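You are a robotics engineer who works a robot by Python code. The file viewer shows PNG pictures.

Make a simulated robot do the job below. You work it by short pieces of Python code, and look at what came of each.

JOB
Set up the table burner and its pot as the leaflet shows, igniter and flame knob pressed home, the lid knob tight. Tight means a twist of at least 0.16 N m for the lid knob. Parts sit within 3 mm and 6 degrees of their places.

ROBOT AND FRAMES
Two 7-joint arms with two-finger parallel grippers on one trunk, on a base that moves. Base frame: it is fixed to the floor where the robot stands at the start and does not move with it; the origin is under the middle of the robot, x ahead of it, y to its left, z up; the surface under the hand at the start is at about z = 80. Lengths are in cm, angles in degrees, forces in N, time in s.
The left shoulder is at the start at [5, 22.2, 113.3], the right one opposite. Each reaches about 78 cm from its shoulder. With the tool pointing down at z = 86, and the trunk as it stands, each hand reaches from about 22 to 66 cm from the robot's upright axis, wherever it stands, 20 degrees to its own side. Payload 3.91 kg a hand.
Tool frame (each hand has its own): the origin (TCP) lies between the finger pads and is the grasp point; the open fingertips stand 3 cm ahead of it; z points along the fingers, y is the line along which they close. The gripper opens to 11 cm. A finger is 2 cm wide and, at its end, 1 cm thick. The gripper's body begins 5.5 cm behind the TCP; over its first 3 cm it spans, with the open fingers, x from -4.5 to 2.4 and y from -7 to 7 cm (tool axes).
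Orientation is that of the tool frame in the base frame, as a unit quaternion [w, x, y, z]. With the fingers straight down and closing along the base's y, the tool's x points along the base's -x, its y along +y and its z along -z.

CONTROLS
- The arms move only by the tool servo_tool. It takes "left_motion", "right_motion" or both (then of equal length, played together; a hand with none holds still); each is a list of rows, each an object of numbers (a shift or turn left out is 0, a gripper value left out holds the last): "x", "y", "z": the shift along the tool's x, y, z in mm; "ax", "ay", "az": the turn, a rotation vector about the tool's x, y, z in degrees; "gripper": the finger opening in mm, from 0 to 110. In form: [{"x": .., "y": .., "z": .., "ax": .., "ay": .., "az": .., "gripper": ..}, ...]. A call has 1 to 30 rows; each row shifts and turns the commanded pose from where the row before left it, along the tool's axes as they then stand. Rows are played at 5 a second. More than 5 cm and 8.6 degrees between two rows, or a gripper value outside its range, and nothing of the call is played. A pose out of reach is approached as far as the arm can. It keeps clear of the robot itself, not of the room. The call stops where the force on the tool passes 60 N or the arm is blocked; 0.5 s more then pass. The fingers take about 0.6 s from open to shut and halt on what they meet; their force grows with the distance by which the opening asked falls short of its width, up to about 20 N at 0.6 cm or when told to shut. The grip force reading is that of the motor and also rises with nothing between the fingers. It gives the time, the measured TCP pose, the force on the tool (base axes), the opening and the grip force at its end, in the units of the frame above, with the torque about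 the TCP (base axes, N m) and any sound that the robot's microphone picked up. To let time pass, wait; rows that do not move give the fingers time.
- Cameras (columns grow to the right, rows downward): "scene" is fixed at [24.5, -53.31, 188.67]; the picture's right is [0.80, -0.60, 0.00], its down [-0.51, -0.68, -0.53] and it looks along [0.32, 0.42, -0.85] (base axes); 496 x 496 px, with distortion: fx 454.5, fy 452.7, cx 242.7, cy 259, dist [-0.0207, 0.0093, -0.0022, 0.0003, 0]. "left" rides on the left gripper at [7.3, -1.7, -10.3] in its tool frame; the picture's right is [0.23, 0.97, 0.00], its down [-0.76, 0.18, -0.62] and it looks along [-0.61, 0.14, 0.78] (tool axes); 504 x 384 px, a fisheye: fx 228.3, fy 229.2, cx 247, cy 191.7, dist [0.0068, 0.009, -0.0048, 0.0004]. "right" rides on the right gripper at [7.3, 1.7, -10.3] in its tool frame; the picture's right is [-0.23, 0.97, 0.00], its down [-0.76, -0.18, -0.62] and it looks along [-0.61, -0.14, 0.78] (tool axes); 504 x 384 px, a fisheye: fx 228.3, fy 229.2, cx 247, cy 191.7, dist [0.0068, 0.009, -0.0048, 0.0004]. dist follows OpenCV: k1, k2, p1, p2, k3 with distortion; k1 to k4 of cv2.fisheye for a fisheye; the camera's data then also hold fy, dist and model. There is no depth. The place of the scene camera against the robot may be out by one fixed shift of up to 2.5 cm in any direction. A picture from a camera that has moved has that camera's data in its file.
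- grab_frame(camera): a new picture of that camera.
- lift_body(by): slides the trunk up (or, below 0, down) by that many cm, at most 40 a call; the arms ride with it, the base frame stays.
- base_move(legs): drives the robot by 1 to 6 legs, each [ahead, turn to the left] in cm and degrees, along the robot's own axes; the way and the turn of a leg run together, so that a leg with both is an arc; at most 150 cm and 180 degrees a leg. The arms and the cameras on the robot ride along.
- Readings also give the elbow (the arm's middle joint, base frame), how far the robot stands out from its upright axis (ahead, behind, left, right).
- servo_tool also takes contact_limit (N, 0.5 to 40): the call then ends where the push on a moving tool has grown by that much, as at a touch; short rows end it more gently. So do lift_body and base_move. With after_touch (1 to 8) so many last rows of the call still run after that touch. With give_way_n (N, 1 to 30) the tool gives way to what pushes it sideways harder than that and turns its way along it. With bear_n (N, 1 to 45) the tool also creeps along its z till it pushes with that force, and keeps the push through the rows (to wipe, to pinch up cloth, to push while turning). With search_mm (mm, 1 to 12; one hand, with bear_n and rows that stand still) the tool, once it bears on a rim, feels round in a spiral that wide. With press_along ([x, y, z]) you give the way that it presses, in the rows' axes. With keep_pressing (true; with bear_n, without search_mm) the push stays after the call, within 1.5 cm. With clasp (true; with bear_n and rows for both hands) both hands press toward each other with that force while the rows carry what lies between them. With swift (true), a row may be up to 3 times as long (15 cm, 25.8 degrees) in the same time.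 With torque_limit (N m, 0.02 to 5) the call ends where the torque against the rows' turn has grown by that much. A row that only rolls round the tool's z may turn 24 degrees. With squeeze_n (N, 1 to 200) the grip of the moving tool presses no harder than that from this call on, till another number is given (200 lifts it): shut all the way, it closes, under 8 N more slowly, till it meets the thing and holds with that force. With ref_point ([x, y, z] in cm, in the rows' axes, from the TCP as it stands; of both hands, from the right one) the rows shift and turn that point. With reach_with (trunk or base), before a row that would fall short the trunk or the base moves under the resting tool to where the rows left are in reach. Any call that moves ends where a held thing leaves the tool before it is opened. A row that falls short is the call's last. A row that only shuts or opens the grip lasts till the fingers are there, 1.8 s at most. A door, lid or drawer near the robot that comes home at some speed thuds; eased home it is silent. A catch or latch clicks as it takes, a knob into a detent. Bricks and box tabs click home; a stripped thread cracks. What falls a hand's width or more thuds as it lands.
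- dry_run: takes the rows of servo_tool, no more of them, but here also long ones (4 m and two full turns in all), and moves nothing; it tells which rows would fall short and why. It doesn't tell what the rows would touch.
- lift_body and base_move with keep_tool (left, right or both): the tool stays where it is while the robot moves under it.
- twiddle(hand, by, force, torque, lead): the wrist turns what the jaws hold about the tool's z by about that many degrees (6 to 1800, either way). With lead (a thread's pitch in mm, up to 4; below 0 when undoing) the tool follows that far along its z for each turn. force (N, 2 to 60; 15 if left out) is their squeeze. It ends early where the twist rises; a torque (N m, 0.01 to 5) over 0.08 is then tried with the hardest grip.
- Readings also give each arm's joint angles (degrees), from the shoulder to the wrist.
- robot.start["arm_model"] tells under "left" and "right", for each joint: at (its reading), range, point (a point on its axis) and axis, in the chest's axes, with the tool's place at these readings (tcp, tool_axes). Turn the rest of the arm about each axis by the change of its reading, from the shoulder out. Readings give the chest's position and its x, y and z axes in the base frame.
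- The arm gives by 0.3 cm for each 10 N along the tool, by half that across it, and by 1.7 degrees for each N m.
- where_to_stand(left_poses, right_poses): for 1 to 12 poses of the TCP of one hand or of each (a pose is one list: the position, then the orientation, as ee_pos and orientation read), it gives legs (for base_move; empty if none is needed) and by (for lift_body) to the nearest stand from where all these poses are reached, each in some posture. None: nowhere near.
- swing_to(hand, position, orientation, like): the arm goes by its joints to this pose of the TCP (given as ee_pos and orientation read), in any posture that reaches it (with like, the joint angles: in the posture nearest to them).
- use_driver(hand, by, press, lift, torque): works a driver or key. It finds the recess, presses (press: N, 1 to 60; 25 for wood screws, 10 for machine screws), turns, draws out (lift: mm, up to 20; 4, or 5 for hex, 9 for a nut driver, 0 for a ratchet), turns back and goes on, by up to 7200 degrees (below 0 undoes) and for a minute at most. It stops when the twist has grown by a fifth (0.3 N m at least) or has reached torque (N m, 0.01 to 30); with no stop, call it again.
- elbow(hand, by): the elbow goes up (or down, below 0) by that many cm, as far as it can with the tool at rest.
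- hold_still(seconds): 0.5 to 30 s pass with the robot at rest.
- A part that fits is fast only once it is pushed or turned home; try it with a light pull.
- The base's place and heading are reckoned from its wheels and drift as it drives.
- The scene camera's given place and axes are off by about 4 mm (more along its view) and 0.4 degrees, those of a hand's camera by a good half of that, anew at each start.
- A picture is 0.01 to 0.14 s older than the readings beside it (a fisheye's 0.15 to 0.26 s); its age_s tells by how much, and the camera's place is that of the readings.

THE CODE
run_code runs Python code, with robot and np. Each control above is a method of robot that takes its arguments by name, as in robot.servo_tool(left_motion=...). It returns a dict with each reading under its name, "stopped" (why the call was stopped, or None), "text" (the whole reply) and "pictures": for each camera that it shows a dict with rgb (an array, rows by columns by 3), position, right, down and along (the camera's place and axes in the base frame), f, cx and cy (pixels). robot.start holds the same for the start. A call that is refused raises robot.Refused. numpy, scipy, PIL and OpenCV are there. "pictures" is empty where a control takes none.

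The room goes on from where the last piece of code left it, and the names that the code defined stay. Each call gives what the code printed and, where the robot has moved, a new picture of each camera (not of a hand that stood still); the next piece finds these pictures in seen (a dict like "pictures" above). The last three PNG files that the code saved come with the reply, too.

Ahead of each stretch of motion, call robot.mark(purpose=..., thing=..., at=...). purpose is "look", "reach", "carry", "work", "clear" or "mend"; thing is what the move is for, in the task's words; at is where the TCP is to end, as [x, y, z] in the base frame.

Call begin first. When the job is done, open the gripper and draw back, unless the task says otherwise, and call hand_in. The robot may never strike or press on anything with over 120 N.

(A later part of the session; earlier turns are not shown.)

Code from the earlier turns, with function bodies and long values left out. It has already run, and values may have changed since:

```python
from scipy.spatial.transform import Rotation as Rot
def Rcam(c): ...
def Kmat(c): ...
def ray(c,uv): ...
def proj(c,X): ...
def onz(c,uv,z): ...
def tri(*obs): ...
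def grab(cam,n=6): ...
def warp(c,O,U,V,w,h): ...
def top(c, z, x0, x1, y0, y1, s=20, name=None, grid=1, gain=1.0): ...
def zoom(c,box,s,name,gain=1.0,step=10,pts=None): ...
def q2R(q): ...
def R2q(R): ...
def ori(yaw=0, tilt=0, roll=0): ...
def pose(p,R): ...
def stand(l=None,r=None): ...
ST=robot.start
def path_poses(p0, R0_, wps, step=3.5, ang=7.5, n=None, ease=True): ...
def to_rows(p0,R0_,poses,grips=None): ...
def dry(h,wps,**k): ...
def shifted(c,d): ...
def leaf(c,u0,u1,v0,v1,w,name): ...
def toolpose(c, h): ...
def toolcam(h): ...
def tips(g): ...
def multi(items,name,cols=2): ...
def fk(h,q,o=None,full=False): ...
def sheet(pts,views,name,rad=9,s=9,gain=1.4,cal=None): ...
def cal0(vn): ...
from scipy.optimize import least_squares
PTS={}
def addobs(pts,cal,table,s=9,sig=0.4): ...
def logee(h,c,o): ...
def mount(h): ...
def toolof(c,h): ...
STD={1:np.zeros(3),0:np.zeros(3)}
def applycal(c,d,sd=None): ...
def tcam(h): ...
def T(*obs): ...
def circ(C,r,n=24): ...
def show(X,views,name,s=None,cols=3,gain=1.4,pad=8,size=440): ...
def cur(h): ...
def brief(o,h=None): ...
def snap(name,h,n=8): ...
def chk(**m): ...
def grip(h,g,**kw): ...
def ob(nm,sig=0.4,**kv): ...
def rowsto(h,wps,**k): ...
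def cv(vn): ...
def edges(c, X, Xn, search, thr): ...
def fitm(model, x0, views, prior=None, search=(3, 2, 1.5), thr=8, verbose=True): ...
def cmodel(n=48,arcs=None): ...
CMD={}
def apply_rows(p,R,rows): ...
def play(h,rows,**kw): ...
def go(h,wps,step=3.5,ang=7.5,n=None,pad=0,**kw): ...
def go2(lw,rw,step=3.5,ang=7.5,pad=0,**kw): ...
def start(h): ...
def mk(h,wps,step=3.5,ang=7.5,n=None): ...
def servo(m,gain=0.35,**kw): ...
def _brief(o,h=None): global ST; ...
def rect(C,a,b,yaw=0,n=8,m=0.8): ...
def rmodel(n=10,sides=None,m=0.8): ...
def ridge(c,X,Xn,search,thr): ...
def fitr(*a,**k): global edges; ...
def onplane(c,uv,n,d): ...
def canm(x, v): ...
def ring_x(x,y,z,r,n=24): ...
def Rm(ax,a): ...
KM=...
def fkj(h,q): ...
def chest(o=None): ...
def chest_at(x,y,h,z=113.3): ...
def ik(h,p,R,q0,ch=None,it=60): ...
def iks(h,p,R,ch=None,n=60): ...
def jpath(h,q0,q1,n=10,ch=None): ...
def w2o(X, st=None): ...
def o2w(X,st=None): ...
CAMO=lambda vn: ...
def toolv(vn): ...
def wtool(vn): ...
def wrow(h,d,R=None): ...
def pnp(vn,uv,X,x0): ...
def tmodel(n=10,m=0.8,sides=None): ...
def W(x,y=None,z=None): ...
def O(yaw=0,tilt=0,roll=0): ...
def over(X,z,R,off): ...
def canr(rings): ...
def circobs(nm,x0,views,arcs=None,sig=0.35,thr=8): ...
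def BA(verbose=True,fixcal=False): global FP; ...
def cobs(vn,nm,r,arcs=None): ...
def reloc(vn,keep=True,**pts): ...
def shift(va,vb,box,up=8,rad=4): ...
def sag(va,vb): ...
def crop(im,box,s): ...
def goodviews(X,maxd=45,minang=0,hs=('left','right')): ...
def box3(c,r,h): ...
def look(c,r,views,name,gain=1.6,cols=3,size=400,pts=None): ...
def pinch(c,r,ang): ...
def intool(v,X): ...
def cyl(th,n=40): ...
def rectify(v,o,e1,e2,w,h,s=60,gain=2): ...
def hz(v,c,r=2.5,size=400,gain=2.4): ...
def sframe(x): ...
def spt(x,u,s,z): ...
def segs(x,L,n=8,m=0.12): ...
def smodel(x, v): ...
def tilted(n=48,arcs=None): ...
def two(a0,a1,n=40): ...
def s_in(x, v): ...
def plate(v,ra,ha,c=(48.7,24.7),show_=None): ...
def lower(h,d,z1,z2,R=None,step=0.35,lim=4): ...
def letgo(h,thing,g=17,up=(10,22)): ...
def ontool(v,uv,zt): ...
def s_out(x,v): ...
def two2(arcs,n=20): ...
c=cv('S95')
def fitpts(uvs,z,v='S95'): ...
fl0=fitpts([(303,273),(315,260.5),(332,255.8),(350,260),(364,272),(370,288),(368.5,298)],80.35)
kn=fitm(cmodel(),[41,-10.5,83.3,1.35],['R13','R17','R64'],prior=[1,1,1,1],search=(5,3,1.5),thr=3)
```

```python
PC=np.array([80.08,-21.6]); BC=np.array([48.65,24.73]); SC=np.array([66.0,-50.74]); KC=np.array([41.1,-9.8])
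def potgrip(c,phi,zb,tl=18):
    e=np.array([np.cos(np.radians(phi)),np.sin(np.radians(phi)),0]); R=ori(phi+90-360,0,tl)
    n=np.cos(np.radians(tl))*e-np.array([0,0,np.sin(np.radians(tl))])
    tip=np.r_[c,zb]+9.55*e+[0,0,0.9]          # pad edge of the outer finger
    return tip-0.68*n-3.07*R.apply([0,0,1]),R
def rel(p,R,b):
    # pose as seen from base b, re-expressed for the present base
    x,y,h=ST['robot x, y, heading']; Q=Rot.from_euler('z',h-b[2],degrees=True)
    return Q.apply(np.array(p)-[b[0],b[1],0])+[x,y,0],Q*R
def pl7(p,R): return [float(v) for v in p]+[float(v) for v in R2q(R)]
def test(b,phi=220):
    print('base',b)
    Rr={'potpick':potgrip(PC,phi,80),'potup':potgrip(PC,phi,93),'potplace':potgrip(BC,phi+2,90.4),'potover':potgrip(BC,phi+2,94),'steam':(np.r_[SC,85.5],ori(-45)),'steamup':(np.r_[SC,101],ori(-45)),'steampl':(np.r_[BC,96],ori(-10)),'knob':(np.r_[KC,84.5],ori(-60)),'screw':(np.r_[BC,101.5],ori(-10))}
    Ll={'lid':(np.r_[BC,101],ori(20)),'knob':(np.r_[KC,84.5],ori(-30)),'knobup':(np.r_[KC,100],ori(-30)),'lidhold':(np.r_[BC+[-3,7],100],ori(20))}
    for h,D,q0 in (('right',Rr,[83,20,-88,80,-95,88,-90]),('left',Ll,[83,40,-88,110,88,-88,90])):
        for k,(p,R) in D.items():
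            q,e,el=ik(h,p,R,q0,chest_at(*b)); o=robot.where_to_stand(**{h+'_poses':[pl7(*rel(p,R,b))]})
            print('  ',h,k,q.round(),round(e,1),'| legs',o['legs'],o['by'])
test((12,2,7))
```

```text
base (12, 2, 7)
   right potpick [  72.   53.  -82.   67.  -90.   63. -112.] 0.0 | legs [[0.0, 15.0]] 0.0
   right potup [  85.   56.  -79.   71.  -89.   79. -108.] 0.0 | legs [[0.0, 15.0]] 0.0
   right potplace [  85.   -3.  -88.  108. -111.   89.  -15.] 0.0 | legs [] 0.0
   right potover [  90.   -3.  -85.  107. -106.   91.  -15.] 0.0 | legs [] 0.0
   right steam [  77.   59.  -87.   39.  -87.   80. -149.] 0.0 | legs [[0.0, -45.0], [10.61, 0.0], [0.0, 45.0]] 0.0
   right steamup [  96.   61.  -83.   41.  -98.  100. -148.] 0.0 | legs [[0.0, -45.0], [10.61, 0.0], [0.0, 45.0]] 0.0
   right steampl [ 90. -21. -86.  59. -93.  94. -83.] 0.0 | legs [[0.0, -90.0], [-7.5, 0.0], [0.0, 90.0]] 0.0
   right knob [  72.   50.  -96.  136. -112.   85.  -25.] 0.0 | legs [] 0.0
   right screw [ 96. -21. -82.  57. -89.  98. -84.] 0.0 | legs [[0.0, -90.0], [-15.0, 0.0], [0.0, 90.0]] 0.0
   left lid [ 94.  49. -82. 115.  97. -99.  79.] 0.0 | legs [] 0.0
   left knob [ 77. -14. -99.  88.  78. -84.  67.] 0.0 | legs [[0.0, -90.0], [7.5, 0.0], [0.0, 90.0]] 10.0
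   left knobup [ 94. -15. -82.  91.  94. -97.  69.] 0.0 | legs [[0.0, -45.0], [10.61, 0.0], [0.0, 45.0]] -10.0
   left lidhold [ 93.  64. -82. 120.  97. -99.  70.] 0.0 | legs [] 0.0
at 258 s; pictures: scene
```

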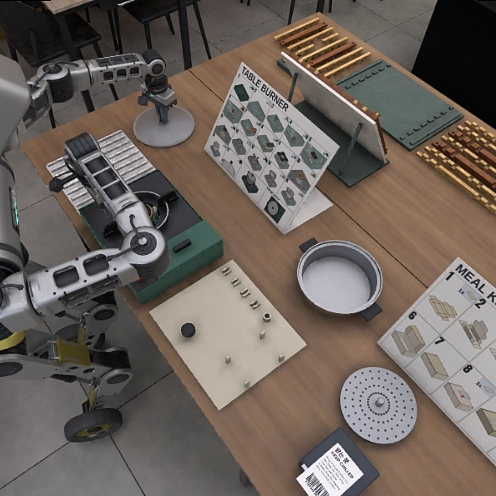

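```python
def dryrel(h,wps,b):
    p0,R0_=start(h); ps=[rel(p,R,b) for p,R in wps]
    rows=[]; 
    for p,R in ps:
        d=R0_.inv().apply(p-p0)*10; a=np.degrees((R0_.inv()*R).as_rotvec()); rows.append(dict(x=float(d[0]),y=float(d[1]),z=float(d[2]),ax=float(a[0]),ay=float(a[1]),az=float(a[2]))); p0,R0_=p,R
    print(robot.dry_run(**{h+'_motion':rows})['text'][:700])
for b in ((12,2,12),(12,2,15),(12,4,12)):
    print(b)
    dryrel('right',[(np.array([54.4,-14.5,103]),ori(-50)),potgrip(PC,220,88),potgrip(PC,220,80),potgrip(PC,220,93),potgrip(BC,222,94),potgrip(BC,222,90.4),potgrip(BC,222,100)],b)
    dryrel('right',[(np.array([54.4,-14.5,103]),ori(-50)),(np.r_[SC,95],ori(-45)),(np.r_[SC,85.5],ori(-45)),(np.r_[SC,95],ori(-45)),(np.r_[BC,104],ori(-10)),(np.r_[BC,96],ori(-10)),(np.r_[BC,104],ori(-10)),(np.r_[KC,95],ori(-10)),(np.r_[KC,84.5],ori(0)),(np.r_[KC,100],ori(0)),(np.r_[BC,105],ori(20)),(np.r_[BC,101.5],ori(20))],b)
```

```text
(12, 2, 12)
every row is in reach
right hand would fall short: row 8, 9, 10 (row 8: joint 4 at its end (1 is at the shoulder); short by 0.8 cm and 0.0 degrees; another posture of the arm reaches the last pose; with reach_with the robot looks for a place from which the rows are in reach)
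(12, 2, 15)
every row is in reach
right hand would fall short: row 8, 9, 10 (row 8: joint 4 at its end (1 is at the shoulder); short by 2.7 cm and 0.0 degrees; another posture of the arm reaches the last pose; with reach_with the robot looks for a place from which the rows are in reach)
(12, 4, 12)
every row is in reach
right hand would fall short: row 8, 9, 10 (row 8: joint 4 at its end (1 is at the shoulder); short by 2.2 cm and 0.0 degrees; another posture of the arm reaches the last pose; with reach_with the robot looks for a place from which the rows are in reach)
at 258 s; pictures: scene
```

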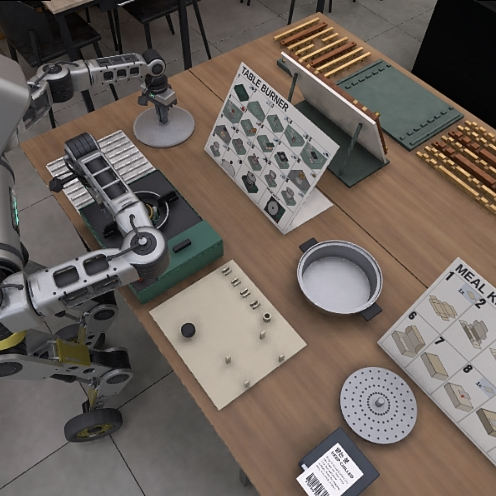

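```python
for b in ((12,0,10),(11,0,11),(12,1,8),(10.5,-0.5,12)):
    print(b)
    dryrel('right',[(np.array([54.4,-14.5,103]),ori(-50)),potgrip(PC,220,88),potgrip(PC,220,80),potgrip(PC,220,93),potgrip(BC,222,94),potgrip(BC,222,90.4),potgrip(BC,222,100)],b)
    dryrel('right',[(np.array([54.4,-14.5,103]),ori(-50)),(np.r_[SC,95],ori(-45)),(np.r_[SC,85.5],ori(-45)),(np.r_[SC,95],ori(-45)),(np.r_[BC,104],ori(-10)),(np.r_[BC,96],ori(-10)),(np.r_[BC,104],ori(-10)),(np.r_[KC,95],ori(-10)),(np.r_[KC,84.5],ori(0)),(np.r_[KC,92],ori(0)),(np.r_[BC,105],ori(20)),(np.r_[BC,101.5],ori(20))],b)
    for nm,(p,R) in dict(steam=(np.r_[SC,85.5],ori(-45)),knob=(np.r_[KC,90],ori(0)),screw=(np.r_[BC,101.5],ori(20))).items():
        print('   ',nm,ik('right',p,R,[83,20,-88,80,-95,88,-90],chest_at(*b))[0].round())
```

```text
(12, 0, 10)
every row is in reach
every row is in reach
    steam [  76.   67.  -88.   50.  -87.   78. -143.]
    knob [  81.   49.  -92.  140. -101.   89.  -79.]
    screw [  96.  -22.  -82.   54.  -89.   98. -114.]
(11, 0, 11)
every row is in reach
every row is in reach
    steam [  76.   66.  -88.   46.  -87.   79. -144.]
    knob [  81.   51.  -92.  139. -100.   89.  -80.]
    screw [  96.  -21.  -82.   53.  -89.   98. -115.]
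(12, 1, 8)
every row is in reach
every row is in reach
    steam [  77.   62.  -88.   44.  -88.   79. -146.]
    knob [  81.   49.  -92.  140. -101.   89.  -82.]
    screw [  96.  -22.  -82.   55.  -89.   98. -114.]
(10.5, -0.5, 12)
every row is in reach
every row is in reach
    steam [  76.   67.  -88.   47.  -86.   78. -144.]
    knob [  81.   51.  -91.  139. -100.   89.  -80.]
    screw [  96.  -21.  -82.   51.  -89.   98. -116.]
at 258 s; pictures: scene
```

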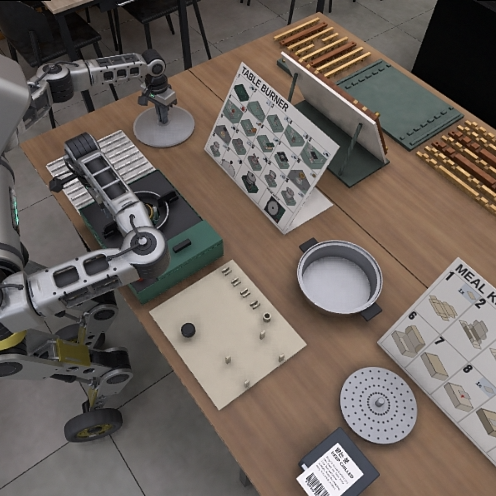

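```python
robot.mark(purpose='carry',thing='lid (left hand); right hand moves toward the pot',at=[54.9,55.1,103.0])
CMD['left']=cur('left'); pl,Rl=start('left')
o=go2([(pl+[0,0,5],O(15)),(np.array([70,58,97.]),O(12)),(np.array([54.9,55.1,103]),O(0))],[(np.array([40,18,102.]),O(-10)),(np.array([40,-10.4,103]),O(-76))],step=2.6,ang=6,pad=1)
for v,h in (('L96','left'),('R96','right'),('S96','scene')): snap(v,h)
p,R=wtool('L96')
l96=fitm(tilted(arcs={'L96':(80,290)}),np.r_[p+R.apply([0,0,4.75]),10.43,0,0],['L96','S96'],prior=[1,1,1,0.001,3,3],search=(4,2,1.2)); print(intool('L96',l96))
zoom(cv('S96'),(95,170,235,300),7.5,'a.png',gain=2.2)
```

```text
t=261.9
 left p=[54.66, 55.46, 103.22] F=[0.2, 0.0, -3.3] M=[-0.06, -0.01, 0.03] gap=0.53 gf=19.8 q=[91.1, 90.0, -73.0, 114.3, 97.5, -106.3, 43.1]
 right p=[39.82, -10.62, 103.04] F=[0.6, -0.4, 0.2] M=[-0.01, 0.02, 0.0] gap=1.75 gf=0.1 q=[95.5, 61.1, -78.2, 115.9, -80.0, 103.9, -65.0]
  cam left [ 54.74  55.25 103.1 ] [ 0.004  0.    -1.   ] 0.5
  cam right [ 39.88 -10.5  103.  ] [-0.004  0.001 -1.   ] -76.0
   err vs cmd [-0.16  0.15  0.1 ] [ 0.   -0.24  0.23]
   err vs cmd [-0.12 -0.1  -0.  ] [ 0.03  0.22 -0.28]
[55.17 55.19 98.29 10.43 -0.14 -0.01] {'L96': (40, 0.08), 'S96': (46, 0.34)}
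[0.02821185 0.01025233 4.81208005]
at 262 s; pictures: scene, right, left, a.png
```

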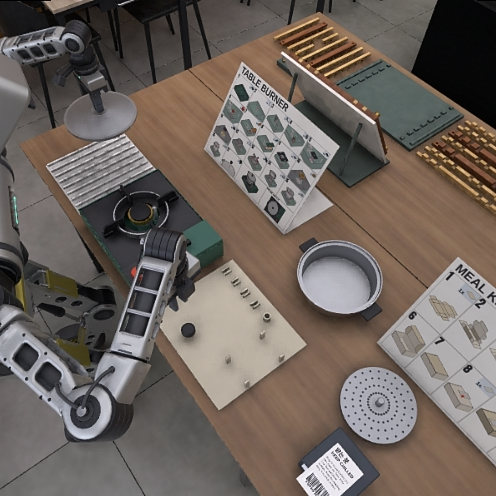

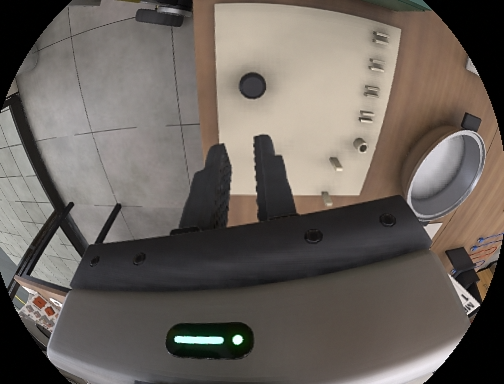

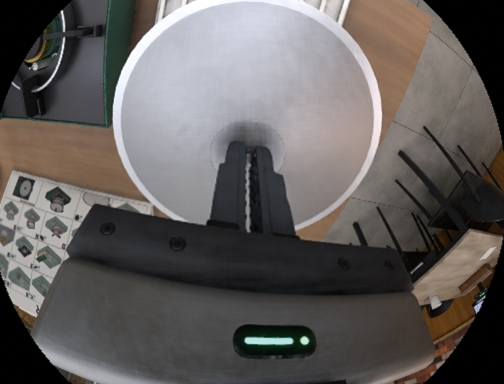

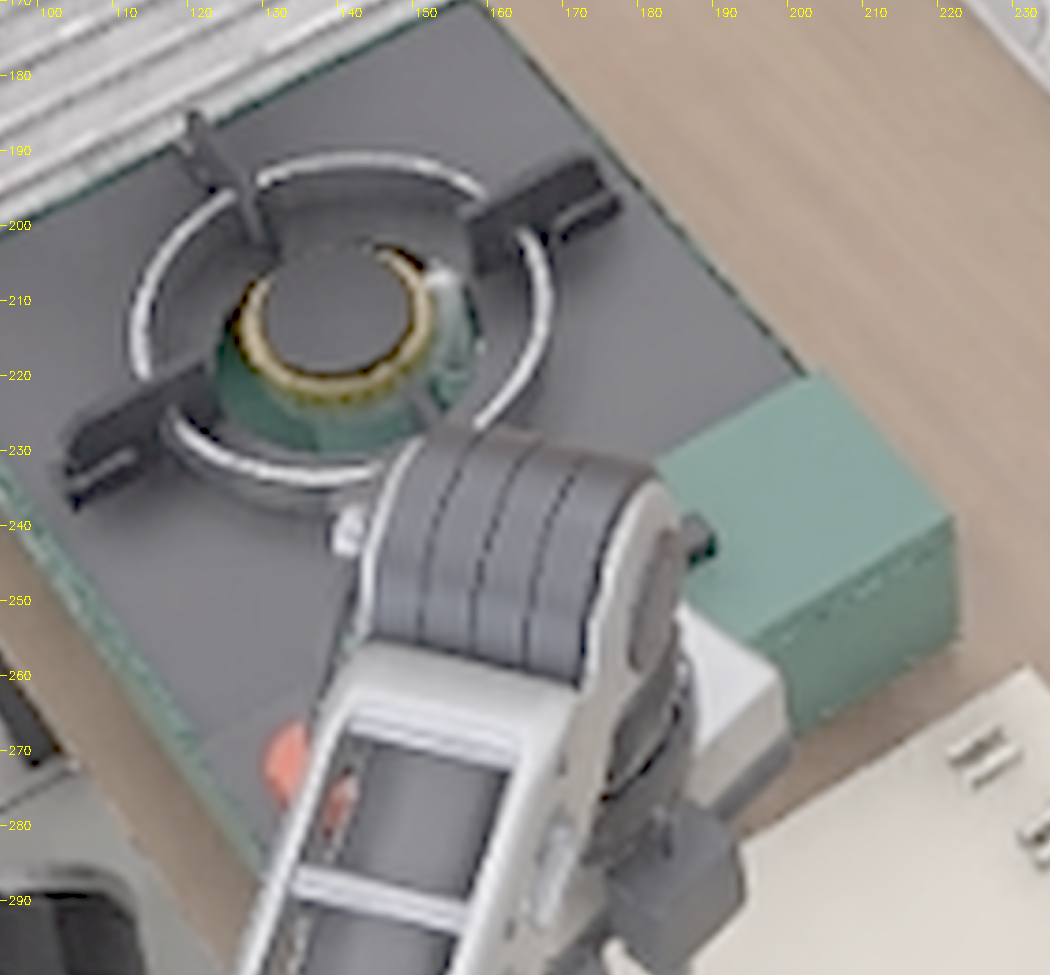

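```python
ri=fitm(cmodel(),[80.08,-21.6,86.05,10.98],['S96','R96'],prior=[1,1,1,1],search=(3,1.5,1))
le=fitm(cmodel(arcs={'S96':(-60,135),'R96':(-90,60)}),[80.08,-21.6,85.4,9.68],['S96','R96'],prior=[1,1,1,1],search=(2,1.5,1))
fl=fitm(cmodel(arcs={'S96':(-45,125),'R96':(-70,45)}),[80.08,-21.6,80.35,9.15],['S96','R96'],prior=[1,1,1,1],search=(2,1.5,1))
pts=np.vstack([cmodel()(x,'')[0] for x in (ri,le,fl)]+[cmodel(arcs={'':(110,220)},n=14)([80.08,-21.6,80.0,9.45],'')[0],cmodel(arcs={'':(110,220)},n=14)([80.08,-21.6,85.1,10.98],'')[0]])
zoom(cv('R96'),(392,108,492,230),8,'a.png',gain=1.5,pts=proj(cv('R96'),pts),step=5)
zoom(cv('R96'),(392,108,492,230),8,'b.png',gain=1.5,step=5)
```

```text
[ 80.24 -21.54  85.83  10.98] {'S96': (48, 0.12), 'R96': (45, 0.34)}
[ 79.88 -21.73  85.76   9.65] {'S96': (48, 0.07), 'R96': (48, 0.15)}
[ 80.24 -21.49  80.05   9.18] {'S96': (48, 0.1), 'R96': (48, 0.34)}
at 262 s; pictures: a.png, b.png
```

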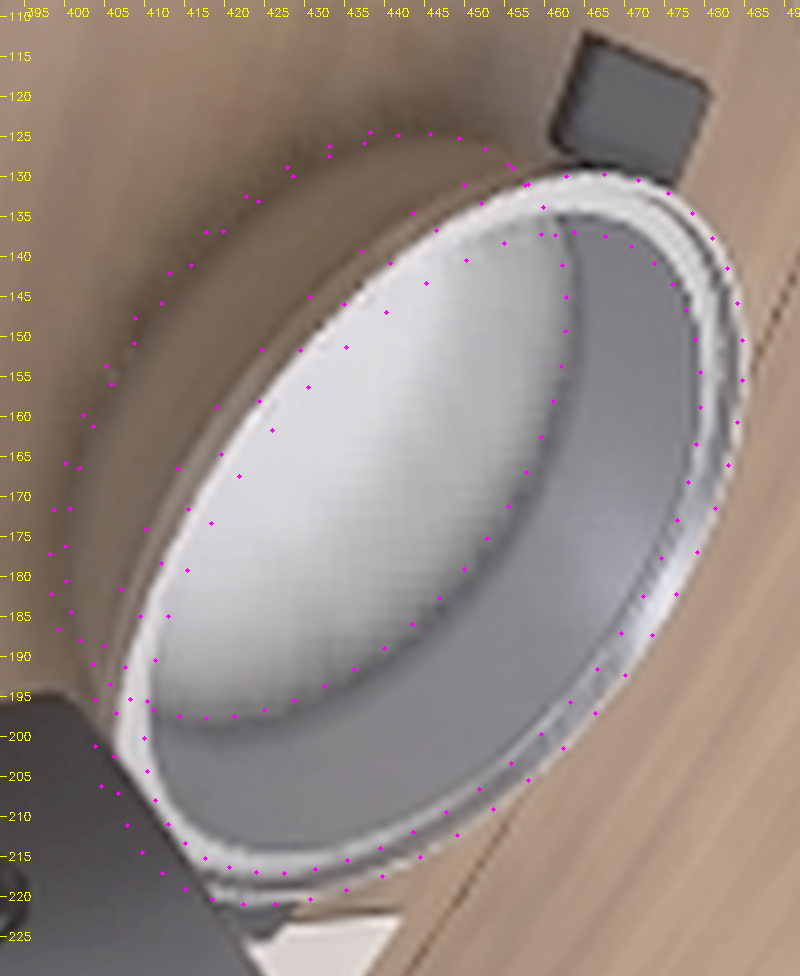

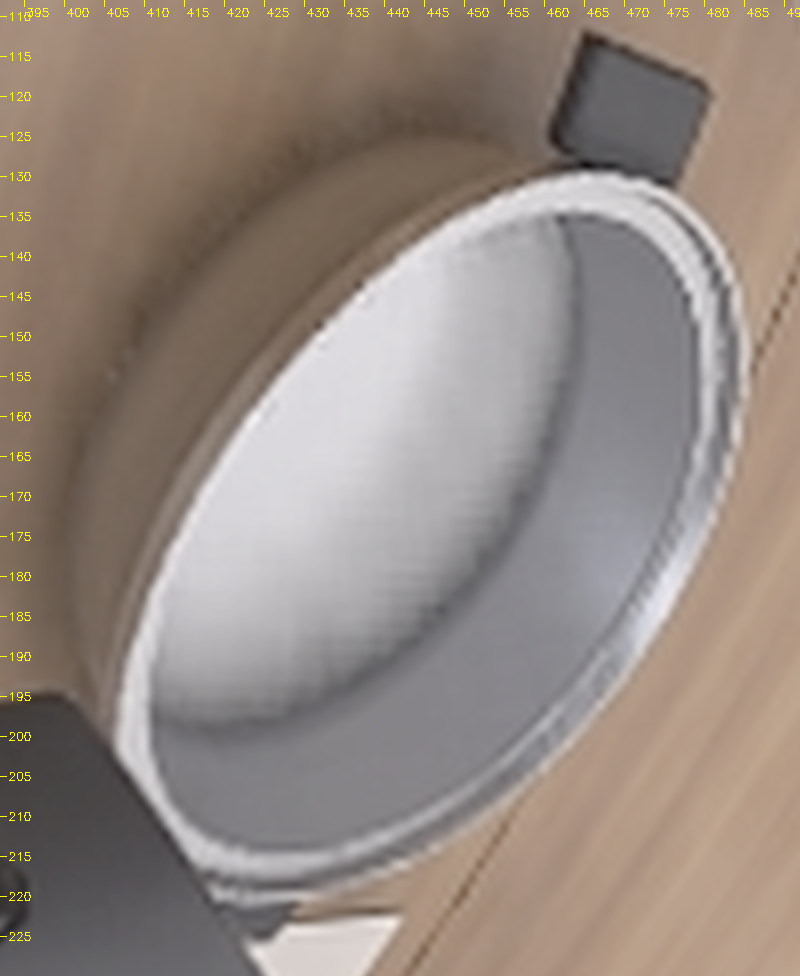

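```python
robot.mark(purpose='reach',thing='pot',at=[72.5,-27.9,84.0])
o=robot.base_move(legs=[[0,-71.0],[24.4,0],[0,99.4]]); print(o['text'][:1500])
CMD.clear(); brief(o)
STAND=4; STD[4]=STD[3].copy()
```

```text
time_s: 271.0
left_ee_pos: [36.68, 46.99, 103.09]
left_orientation: [0.001, -0.227, 0.974, 0.001]
left_contact_force: [-0.5, -0.1, -2.3]
left_moment: [-0.05, 0.03, -0.05]
left_finger_gap: 0.53
left_gripper_force: 20.3
left_joint angles: [90.9, 89.9, -72.8, 114.2, 97.5, -106.4, 43.1]
left_elbow: [9.52, 52.87, 113.51]
right_ee_pos: [52.03, -18.48, 102.97]
right_orientation: [-0.002, 0.422, 0.907, -0.003]
right_contact_force: [0.3, 0.3, -0.7]
right_moment: [-0.01, 0.0, 0.0]
right_finger_gap: 1.75
right_gripper_force: 0.0
right_joint angles: [95.4, 60.9, -78.1, 115.9, -80.0, 103.9, -64.9]
right_elbow: [38.95, -43.03, 114.95]
trunk travel left (down, up): [-37.2, 11.1]
robot x, y, heading: [10.57, 0.78, 8.8]
stands out: [44.1, 29.3, 57.8, 53.8]
chest position: [10.77, 0.48, 112.97]
chest axes: [[0.9886, 0.1507, -0.0002], [-0.1507, 0.9886, 0.0], [0.0002, 0.0001, 1.0]]
t=271.0
 left p=[36.68, 46.99, 103.09] F=[-0.5, -0.1, -2.3] M=[-0.05, 0.03, -0.05] gap=0.53 gf=20.3 q=[90.9, 89.9, -72.8, 114.2, 97.5, -106.4, 43.1]
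 right p=[52.03, -18.48, 102.97] F=[0.3, 0.3, -0.7] M=[-0.01, 0.0, 0.0] gap=1.75 gf=0.0 q=[95.4, 60.9, -78.1, 115.9, -80.0, 103.9, -64.9]
  cam left [ 36.68  46.88 102.98] [ 0.002  0.    -1.   ] 26.2
  cam right [ 52.04 -18.6  103.01] [-0.004 -0.002 -1.   ] -50.0
at 271 s; pictures: scene, right, left
```

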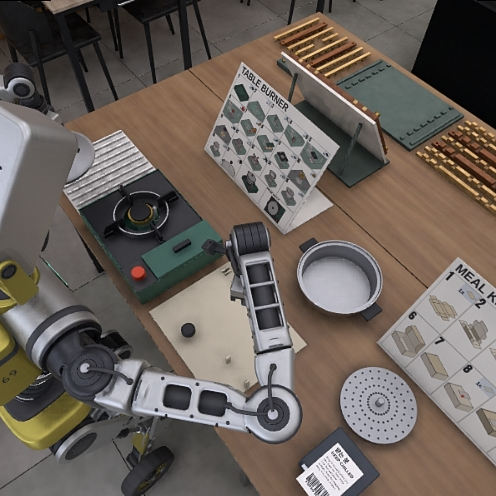

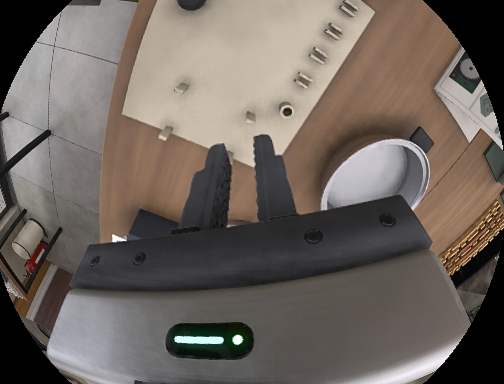

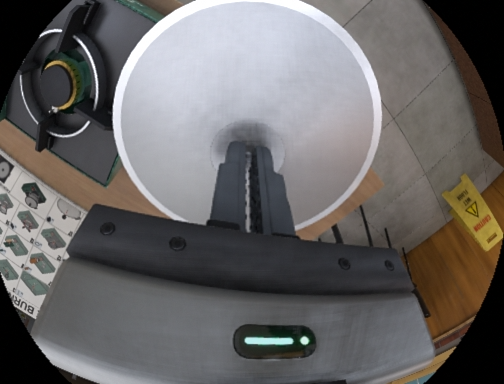

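```python
o=robot.hold_still(seconds=0.5); brief(o)
for v,h in (('L97','left'),('R97','right'),('S97','scene')): snap(v,h)
print({k:np.round(v,2).tolist() for k,v in PTS.items()})
for v in ('R97','L97'):
    print(v,{k:proj(cv(v),np.array([X]))[0].round(1).tolist() for k,X in PTS.items()})
```

```text
t=271.5
 left p=[36.67, 47.0, 103.09] F=[0.2, -0.5, -2.0] M=[-0.02, -0.01, -0.01] gap=0.53 gf=20.0 q=[90.9, 89.9, -72.8, 114.2, 97.5, -106.4, 43.1]
 right p=[52.03, -18.47, 102.97] F=[0.5, 0.1, -0.5] M=[0.0, 0.0, -0.01] gap=1.75 gf=0.0 q=[95.4, 60.9, -78.1, 115.9, -80.0, 103.9, -64.9]
  cam left [ 36.66  46.9  102.99] [ 0.002  0.    -1.   ] 26.2
  cam right [ 52.04 -18.57 103.01] [-0.004 -0.002 -1.   ] -50.0
{'m1': [35.94, 1.6, 80.24], 'm2': [62.86, 1.7, 80.33], 'm3': [62.96, -29.8, 80.25], 'm4': [36.13, -29.79, 80.18], 'pin': [48.54, 24.74, 82.72], 'sock': [52.67, 24.75, 82.87], 'f1': [47.26, 15.1, 83.29], 'f2': [49.81, 15.05, 83.31], 'BR': [61.64, 4.21, 86.89], 'tc': [32.64, 80.08, 80.12], 'ph': [92.05, 52.46, 80.69], 'lf': [80.31, 41.68, 80.3], 'BL': [61.53, 37.35, 86.97], 'FR': [35.52, 4.19, 86.9], 'igtip': [59.08, -18.25, 88.31], 'igtop': [59.07, -18.27, 87.11], 'v1': [38.11, -19.91, 85.99], 'v2': [38.11, -15.79, 85.87], 'v3': [40.84, -15.78, 85.98], 'v4': [40.9, -19.9, 86.06], 'vs': [39.51, -17.86, 87.92], 'stem': [38.44, 8.21, 88.54], 'cap': [51.46, -17.85, 81.46], 'yr': [40.15, -3.32, 82.17], 'bh': [48.63, 24.77, 86.93], 'hold': [59.07, -18.31, 82.34]}
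R97 {'m1': [202.5, -80.2], 'm2': [377.9, 11.8], 'm3': [271.6, 173.7], 'm4': [124.6, 112.7], 'pin': [364.3, -138.7], 'sock': [389.4, -123.2], 'f1': [331.9, -118.9], 'f2': [349.4, -108.9], 'BR': [406.0, -10.1], 'tc': [366.5, -215.7], 'ph': [535.5, -24.1], 'lf': [506.3, -43.6], 'BL': [466.5, -116.2], 'FR': [200.4, -118.6], 'igtip': [298.5, 126.5], 'igtop': [296.4, 122.8], 'v1': [134.6, 63.8], 'v2': [145.6, 31.8], 'v3': [165.7, 38.5], 'v4': [154.3, 70.8], 'vs': [143.1, 53.0], 'stem': [242.2, -140.9], 'cap': [242.4, 81.6], 'yr': [212.1, -48.5], 'bh': [376.7, -150.5], 'hold': [289.8, 110.8]}
L97 {'m1': [35.6, -40.1], 'm2': [-0.7, 89.4], 'm3': [-51.9, 46.6], 'm4': [-25.0, -54.2], 'pin': [81.7, 76.6], 'sock': [73.7, 99.3], 'f1': [41.9, 45.1], 'f2': [37.6, 59.5], 'BR': [-17.3, 101.4], 'tc': [384.5, 186.8], 'ph': [140.3, 267.8], 'lf': [116.7, 229.5], 'BL': [107.4, 190.2], 'FR': [15.8, -42.6], 'igtip': [-61.6, 55.6], 'igtop': [-57.6, 53.7], 'v1': [-34.6, -41.8], 'v2': [-28.2, -40.3], 'v3': [-33.5, -27.2], 'v4': [-39.5, -28.9], 'vs': [-41.4, -33.5], 'stem': [12.0, -19.7], 'cap': [-33.7, 15.9], 'yr': [5.8, -23.0], 'bh': [64.3, 84.7], 'hold': [-42.4, 47.3]}
at 272 s; pictures: scene
```

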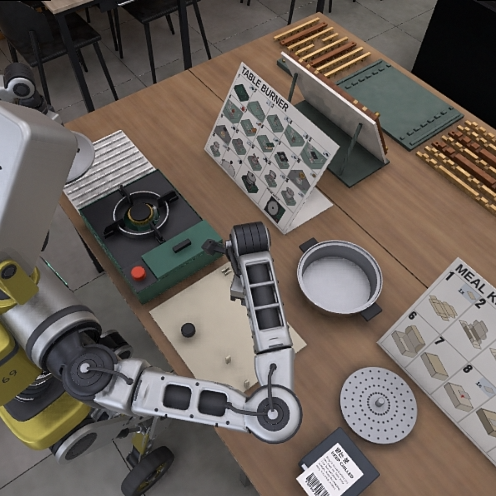

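```python
its=[]
for v,u in (('R97',(376,12)),('R97',(123,113)),('R97',(287,111)),('L97',(108,186)),('L97',(383,185))):
    its.append((cv(v),(u[0]-12,u[1]-12,u[0]+12,u[1]+12),15,1.4,None))
multi(its,'a.png',cols=3)
k97=fitm(cyl(0.6),[48.66,24.76,88.8,2.88],['L97'],prior=[1,1,0.001,0.001],search=(6,3,1.5))
r97=fitm(cmodel(arcs={'R97':(20,215)}),[80.15,-21.55,85.95,10.98],['R97'],prior=[1,1,0.001,0.001],search=(5,3,1.5))
```

```text
[48.4  24.4  88.8   2.88] {'L97': (36, 0.14)}
[ 79.72 -21.75  85.95  10.98] {'R97': (48, 0.11)}
at 272 s; pictures: a.png
```

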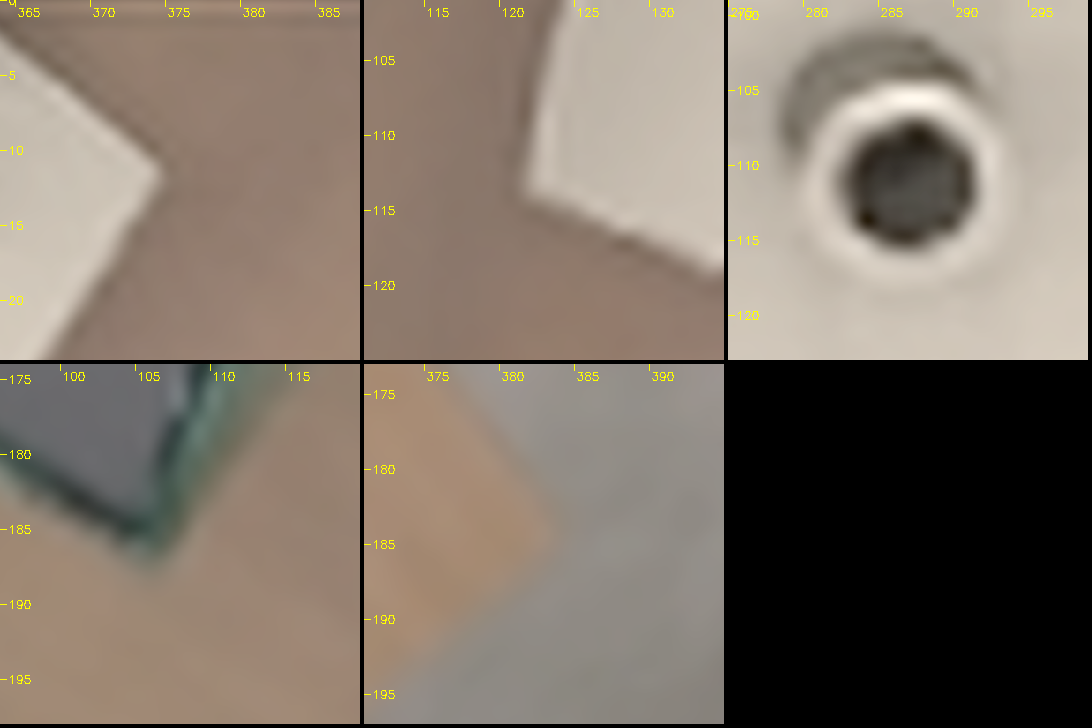

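```python
obs=[('R97',PTS['m2'],(375,11.7)),('R97',PTS['m4'],(121.7,113.8)),('R97',PTS['hold'],(286.9,111.2)),('L97',PTS['BL'],(106.3,187.8)),('L97',PTS['tc'],(384.3,184.7)),
     ('L97',np.array([48.66,24.76,88.8]),proj(cv('L97'),k97[:3])),('R97',np.array([80.15,-21.55,85.95]),proj(cv('R97'),r97[:3]))]
def fres(x):
    STD[4]=np.array(x); return np.concatenate([np.ravel(proj(cv(v),np.array(X)))-np.ravel(u) for v,X,u in obs])
s=least_squares(fres,STD[3].copy(),diff_step=None,x_scale=1); print(s.x.round(2),fres(s.x).round(1))
STD[4]=s.x.copy()
P,R=potgrip([80.15,-21.55],220,80); print(P, R.apply([0,0,1]), R.apply([0,1,0]))
def OW(R): return Rot.from_euler('z',-STD[STAND][2],degrees=True)*R
pre=P-8.5*R.apply([0,0,1])
dry('right',[(W(pre+[-3,0,4]),OW(R),40),(W(pre),OW(R),40),(W(P),OW(R))]); print(pre)
```

```text
[ 0.64  0.26 -0.2 ] [ 0.2  0.1  0.7 -0.2 -0.4  0.2  0.   0.2  0.8  0.5  0.4 -0.3 -0.3  0.6]
[ 72.60295792 -27.88272022  84.02987506] [ 0.23672075  0.1986323  -0.95105652] [0.72855156 0.61132734 0.30901699]
every row is in reach
[ 70.59083154 -29.57109473  92.11385545]
at 272 s; pictures: scene
```

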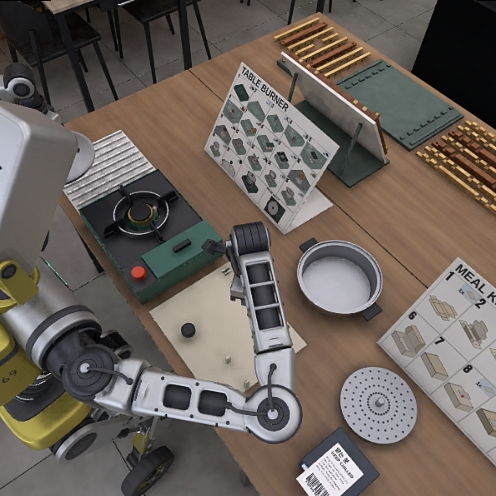

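```python
pre=P-7.2*R.apply([0,0,1])
robot.mark(purpose='reach',thing='pot',at=W(P).tolist())
o=go('right',[(W(pre+[-2.5,0,5]),OW(R),34),(W(pre),OW(R),34)],step=3.2,pad=1)
for v,h in (('R98','right'),('S98','scene')): snap(v,h)
print(wtool('R98')[0])
zoom(cv('R98'),(180,0,504,240),3.3,'a.png',gain=1.3,step=20)
```

```text
t=274.5
 right p=[70.47, -29.62, 91.22] F=[0.3, 0.3, -0.5] M=[0.0, -0.01, 0.0] gap=3.44 gf=0.1 q=[77.7, 60.2, -78.4, 75.0, -90.7, 72.4, -108.2]
  cam right [ 70.44 -29.66  91.06] [ 0.233  0.196 -0.953] -49.7
   err vs cmd [-0.   -0.16  0.18] [-0.21  0.18  0.04]
[ 70.89384383 -29.47594172  91.05992045]
at 275 s; pictures: scene, right, a.png
```

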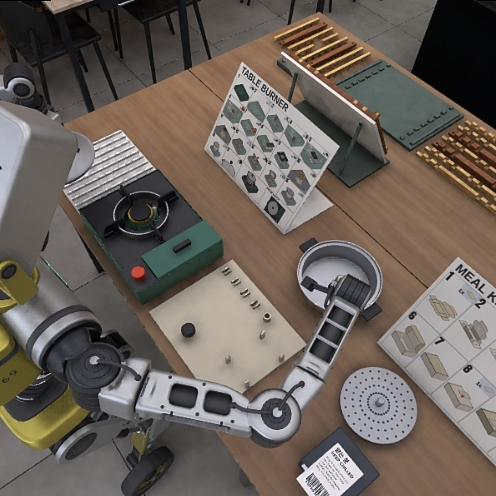

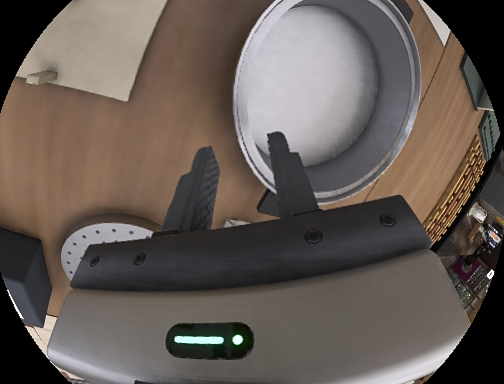

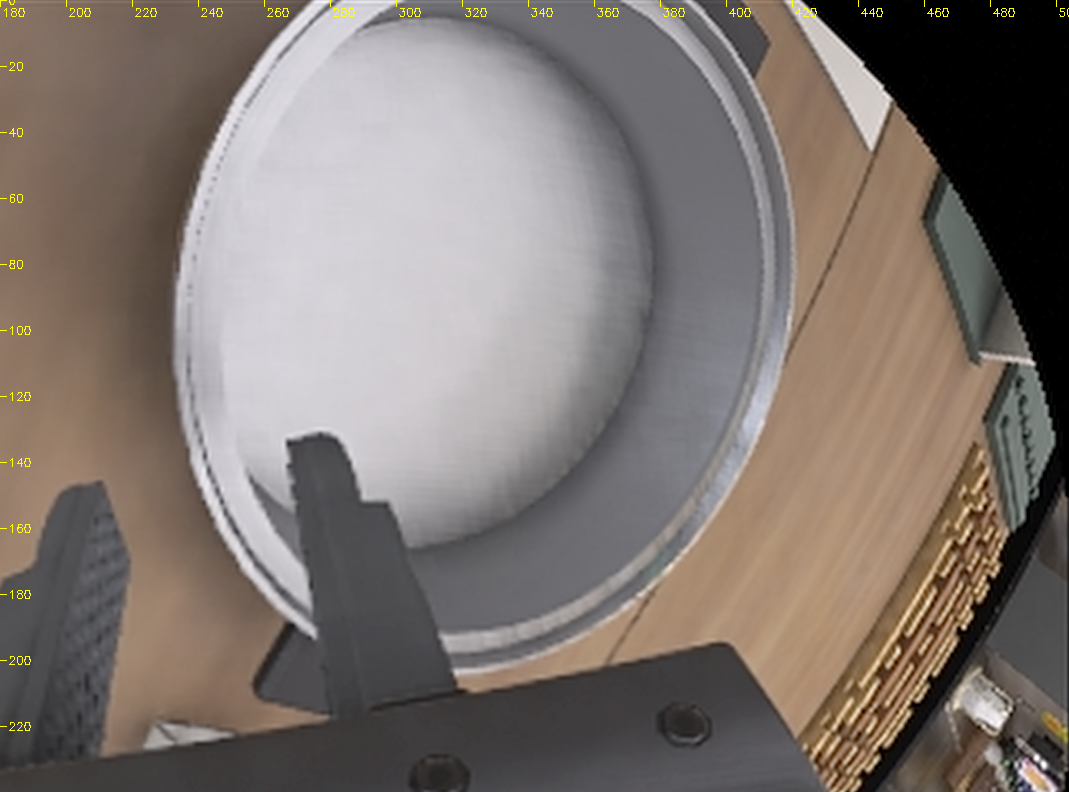

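```python
def multic(specs,n=36):
    # x: cx,cy, then (z,r) per circle ; specs: list of {view:(a0,a1)}
    def m(x,v):
        X=[];Xn=[]
        for i,s in enumerate(specs):
            if v not in s: continue
            a=np.radians(np.linspace(*s[v],n)); f=lambda a:np.c_[x[0]+x[3+2*i]*np.cos(a),x[1]+x[3+2*i]*np.sin(a),x[2+2*i]+0*a]
            X.append(f(a)); Xn.append(f(a+0.01))
        return np.vstack(X),np.vstack(Xn)
    return m
pm=multic([{'S96':(0,350),'R96':(-110,200),'R97':(20,215),'R98':(-60,250)},{'S96':(-60,135),'R96':(-100,80),'R98':(-65,90),'R97':(20,110)},{'S96':(-45,125),'R96':(-70,45),'R98':(-65,110),'R97':(20,100)}])
pot=fitm(pm,[80.15,-21.55,85.95,10.98,85.25,9.68,80.3,9.15],['S96','R96','R97','R98'],prior=[1]*8,search=(3,2,1.2))
p98=fitm(pm,pot,['R98'],prior=[1,1]+[0.001]*6,search=(2,1.2))
zoom(cv('R98'),(200,0,440,230),4.3,'a.png',gain=1.0,step=20,pts=proj(cv('R98'),pm(p98,'R98')[0]))
bo=fitm(cmodel(arcs={'R96':(125,215),'R97':(130,215),'S96':(175,245)}),[pot[0],pot[1],80.0,9.45],['R96','R97'],prior=[0.001,0.001,0.001,1],search=(2,1.2),thr=3)
lp=fitm(cmodel(arcs={'R96':(125,215),'R97':(130,215)}),[pot[0],pot[1],85.0,pot[3]],['R96','R97'],prior=[0.001,0.001,1,0.001],search=(1.2,1),thr=3)
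zoom(cv('R97'),(310,120,440,215),8,'b.png',gain=1.6,step=10,pts=proj(cv('R97'),np.vstack([cmodel(12,arcs={'':(130,215)})(x,'')[0] for x in (bo,lp)])))
```

```text
[ 80.31 -21.51  85.7   11.    85.13   9.78  80.09   9.21] {'S96': (108, 0.25), 'R96': (107, 0.41), 'R97': (104, 0.24), 'R98': (97, 0.3)}
[ 80.37 -21.57  85.7   11.    85.13   9.78  80.09   9.21] {'R98': (94, 0.22)}
[ 80.31 -21.51  80.     9.23] {'R96': (39, 0.49), 'R97': (46, 0.41)}
[ 80.31 -21.51  85.02  11.  ] {'R96': (47, 0.14), 'R97': (30, 0.54)}
at 275 s; pictures: a.png, b.png
```

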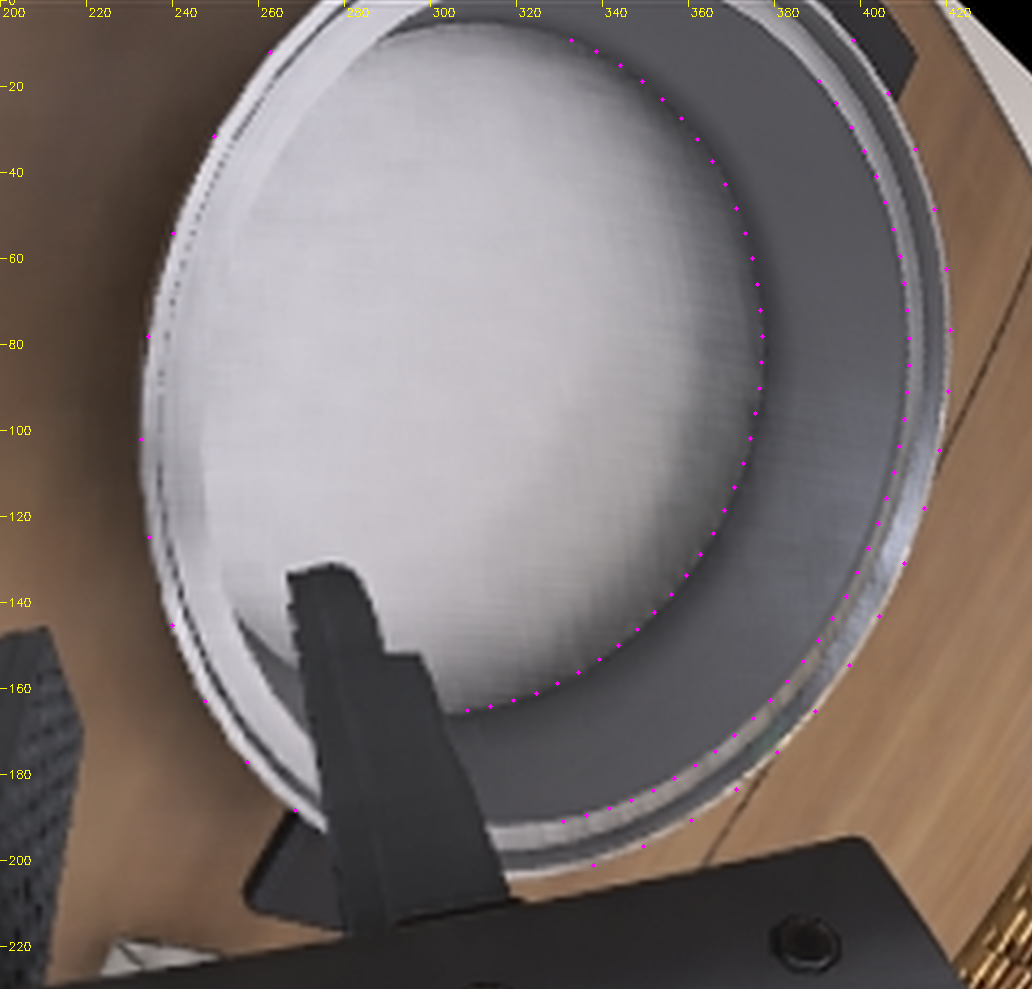

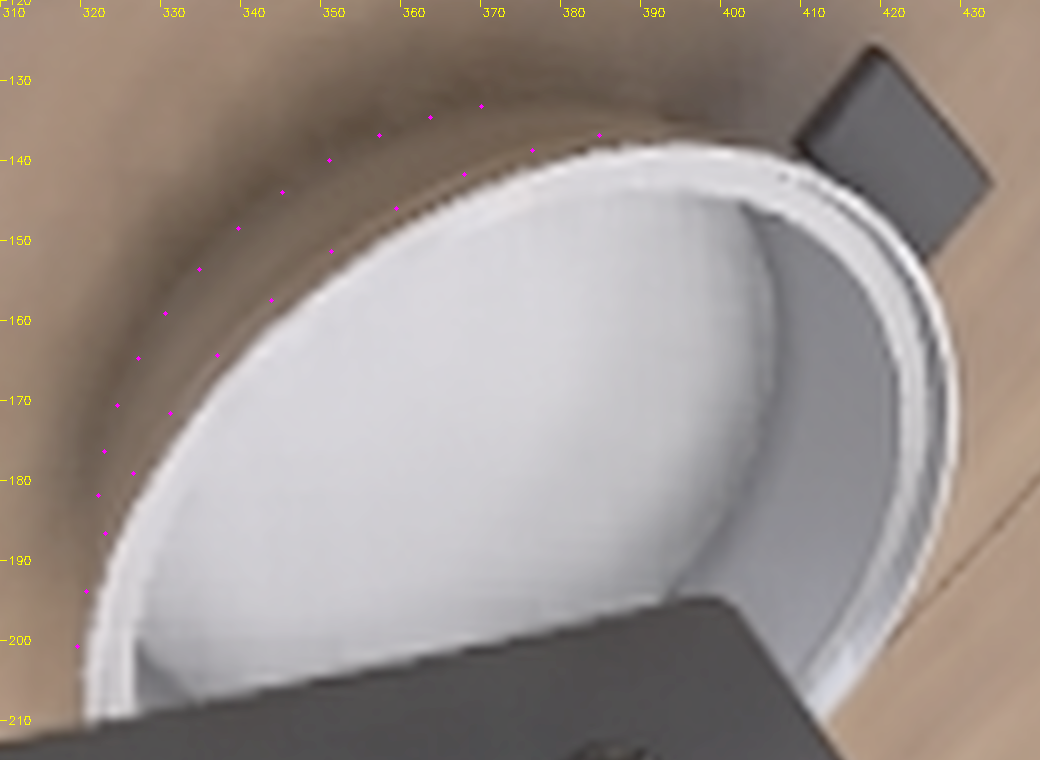

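```python
phi=220; e=np.array([np.cos(np.radians(phi)),np.sin(np.radians(phi)),0]); Rg=ori(-50,0,20)
Pg=np.r_[p98[:2],83.9]+9.94*e
pw,_=wtool('R98'); pc,_=cur('right'); CMD['right']=cur('right')
off=pc-W(pw)
o=go('right',[(W(Pg-5*Rg.apply([0,0,1]))+off,OW(Rg),28),(W(Pg)+off,OW(Rg),27)],step=1.2,pad=1,contact_limit=6)
snap('R99','right'); print(wtool('R99')[0],Pg)
pm2=multic([{'':(0,1),'R99':(-30,205)},{'R99':(-40,90)},{'R99':(-45,100)}])
p99=fitm(pm2,p98,['R99'],prior=[1,1]+[0.001]*6,search=(3,2,1.2))
print(intool('R99',np.r_[p99[:2],84.9]+11*e),intool('R99',np.r_[p99[:2],85.15]+9.7*e),intool('R99',np.r_[p99[:2],80.8]+9.5*e))
zoom(cv('R99'),(180,0,504,240),3.3,'a.png',gain=1.0,step=20,pts=proj(cv('R99'),pm2(p99,'R99')[0]))
```

```text
t=277.9
 right p=[72.25, -27.88, 83.89] F=[-0.1, 0.5, -0.6] M=[0.01, 0.01, -0.01] gap=2.65 gf=0.0 q=[71.8, 54.3, -82.3, 67.2, -89.6, 60.5, -111.2]
  cam right [ 72.29 -27.97  83.85] [ 0.261  0.223 -0.939] -49.8
   err vs cmd [-0.    0.16 -0.05] [ 0.16 -0.01  0.  ]
[ 72.75400782 -27.7956893   83.84817867] [ 72.75570805 -27.95723184  83.9       ]
[ 80.32 -21.69  85.7   11.    85.13   9.78  80.09   9.21] {'R99': (81, 0.61)}
[-0.17774045 -0.83990799 -1.42806759] [-0.17730493  0.46678863 -1.21583249] [-0.18657828 -0.84110577  2.93769929]
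at 278 s; pictures: scene, right, a.png
```

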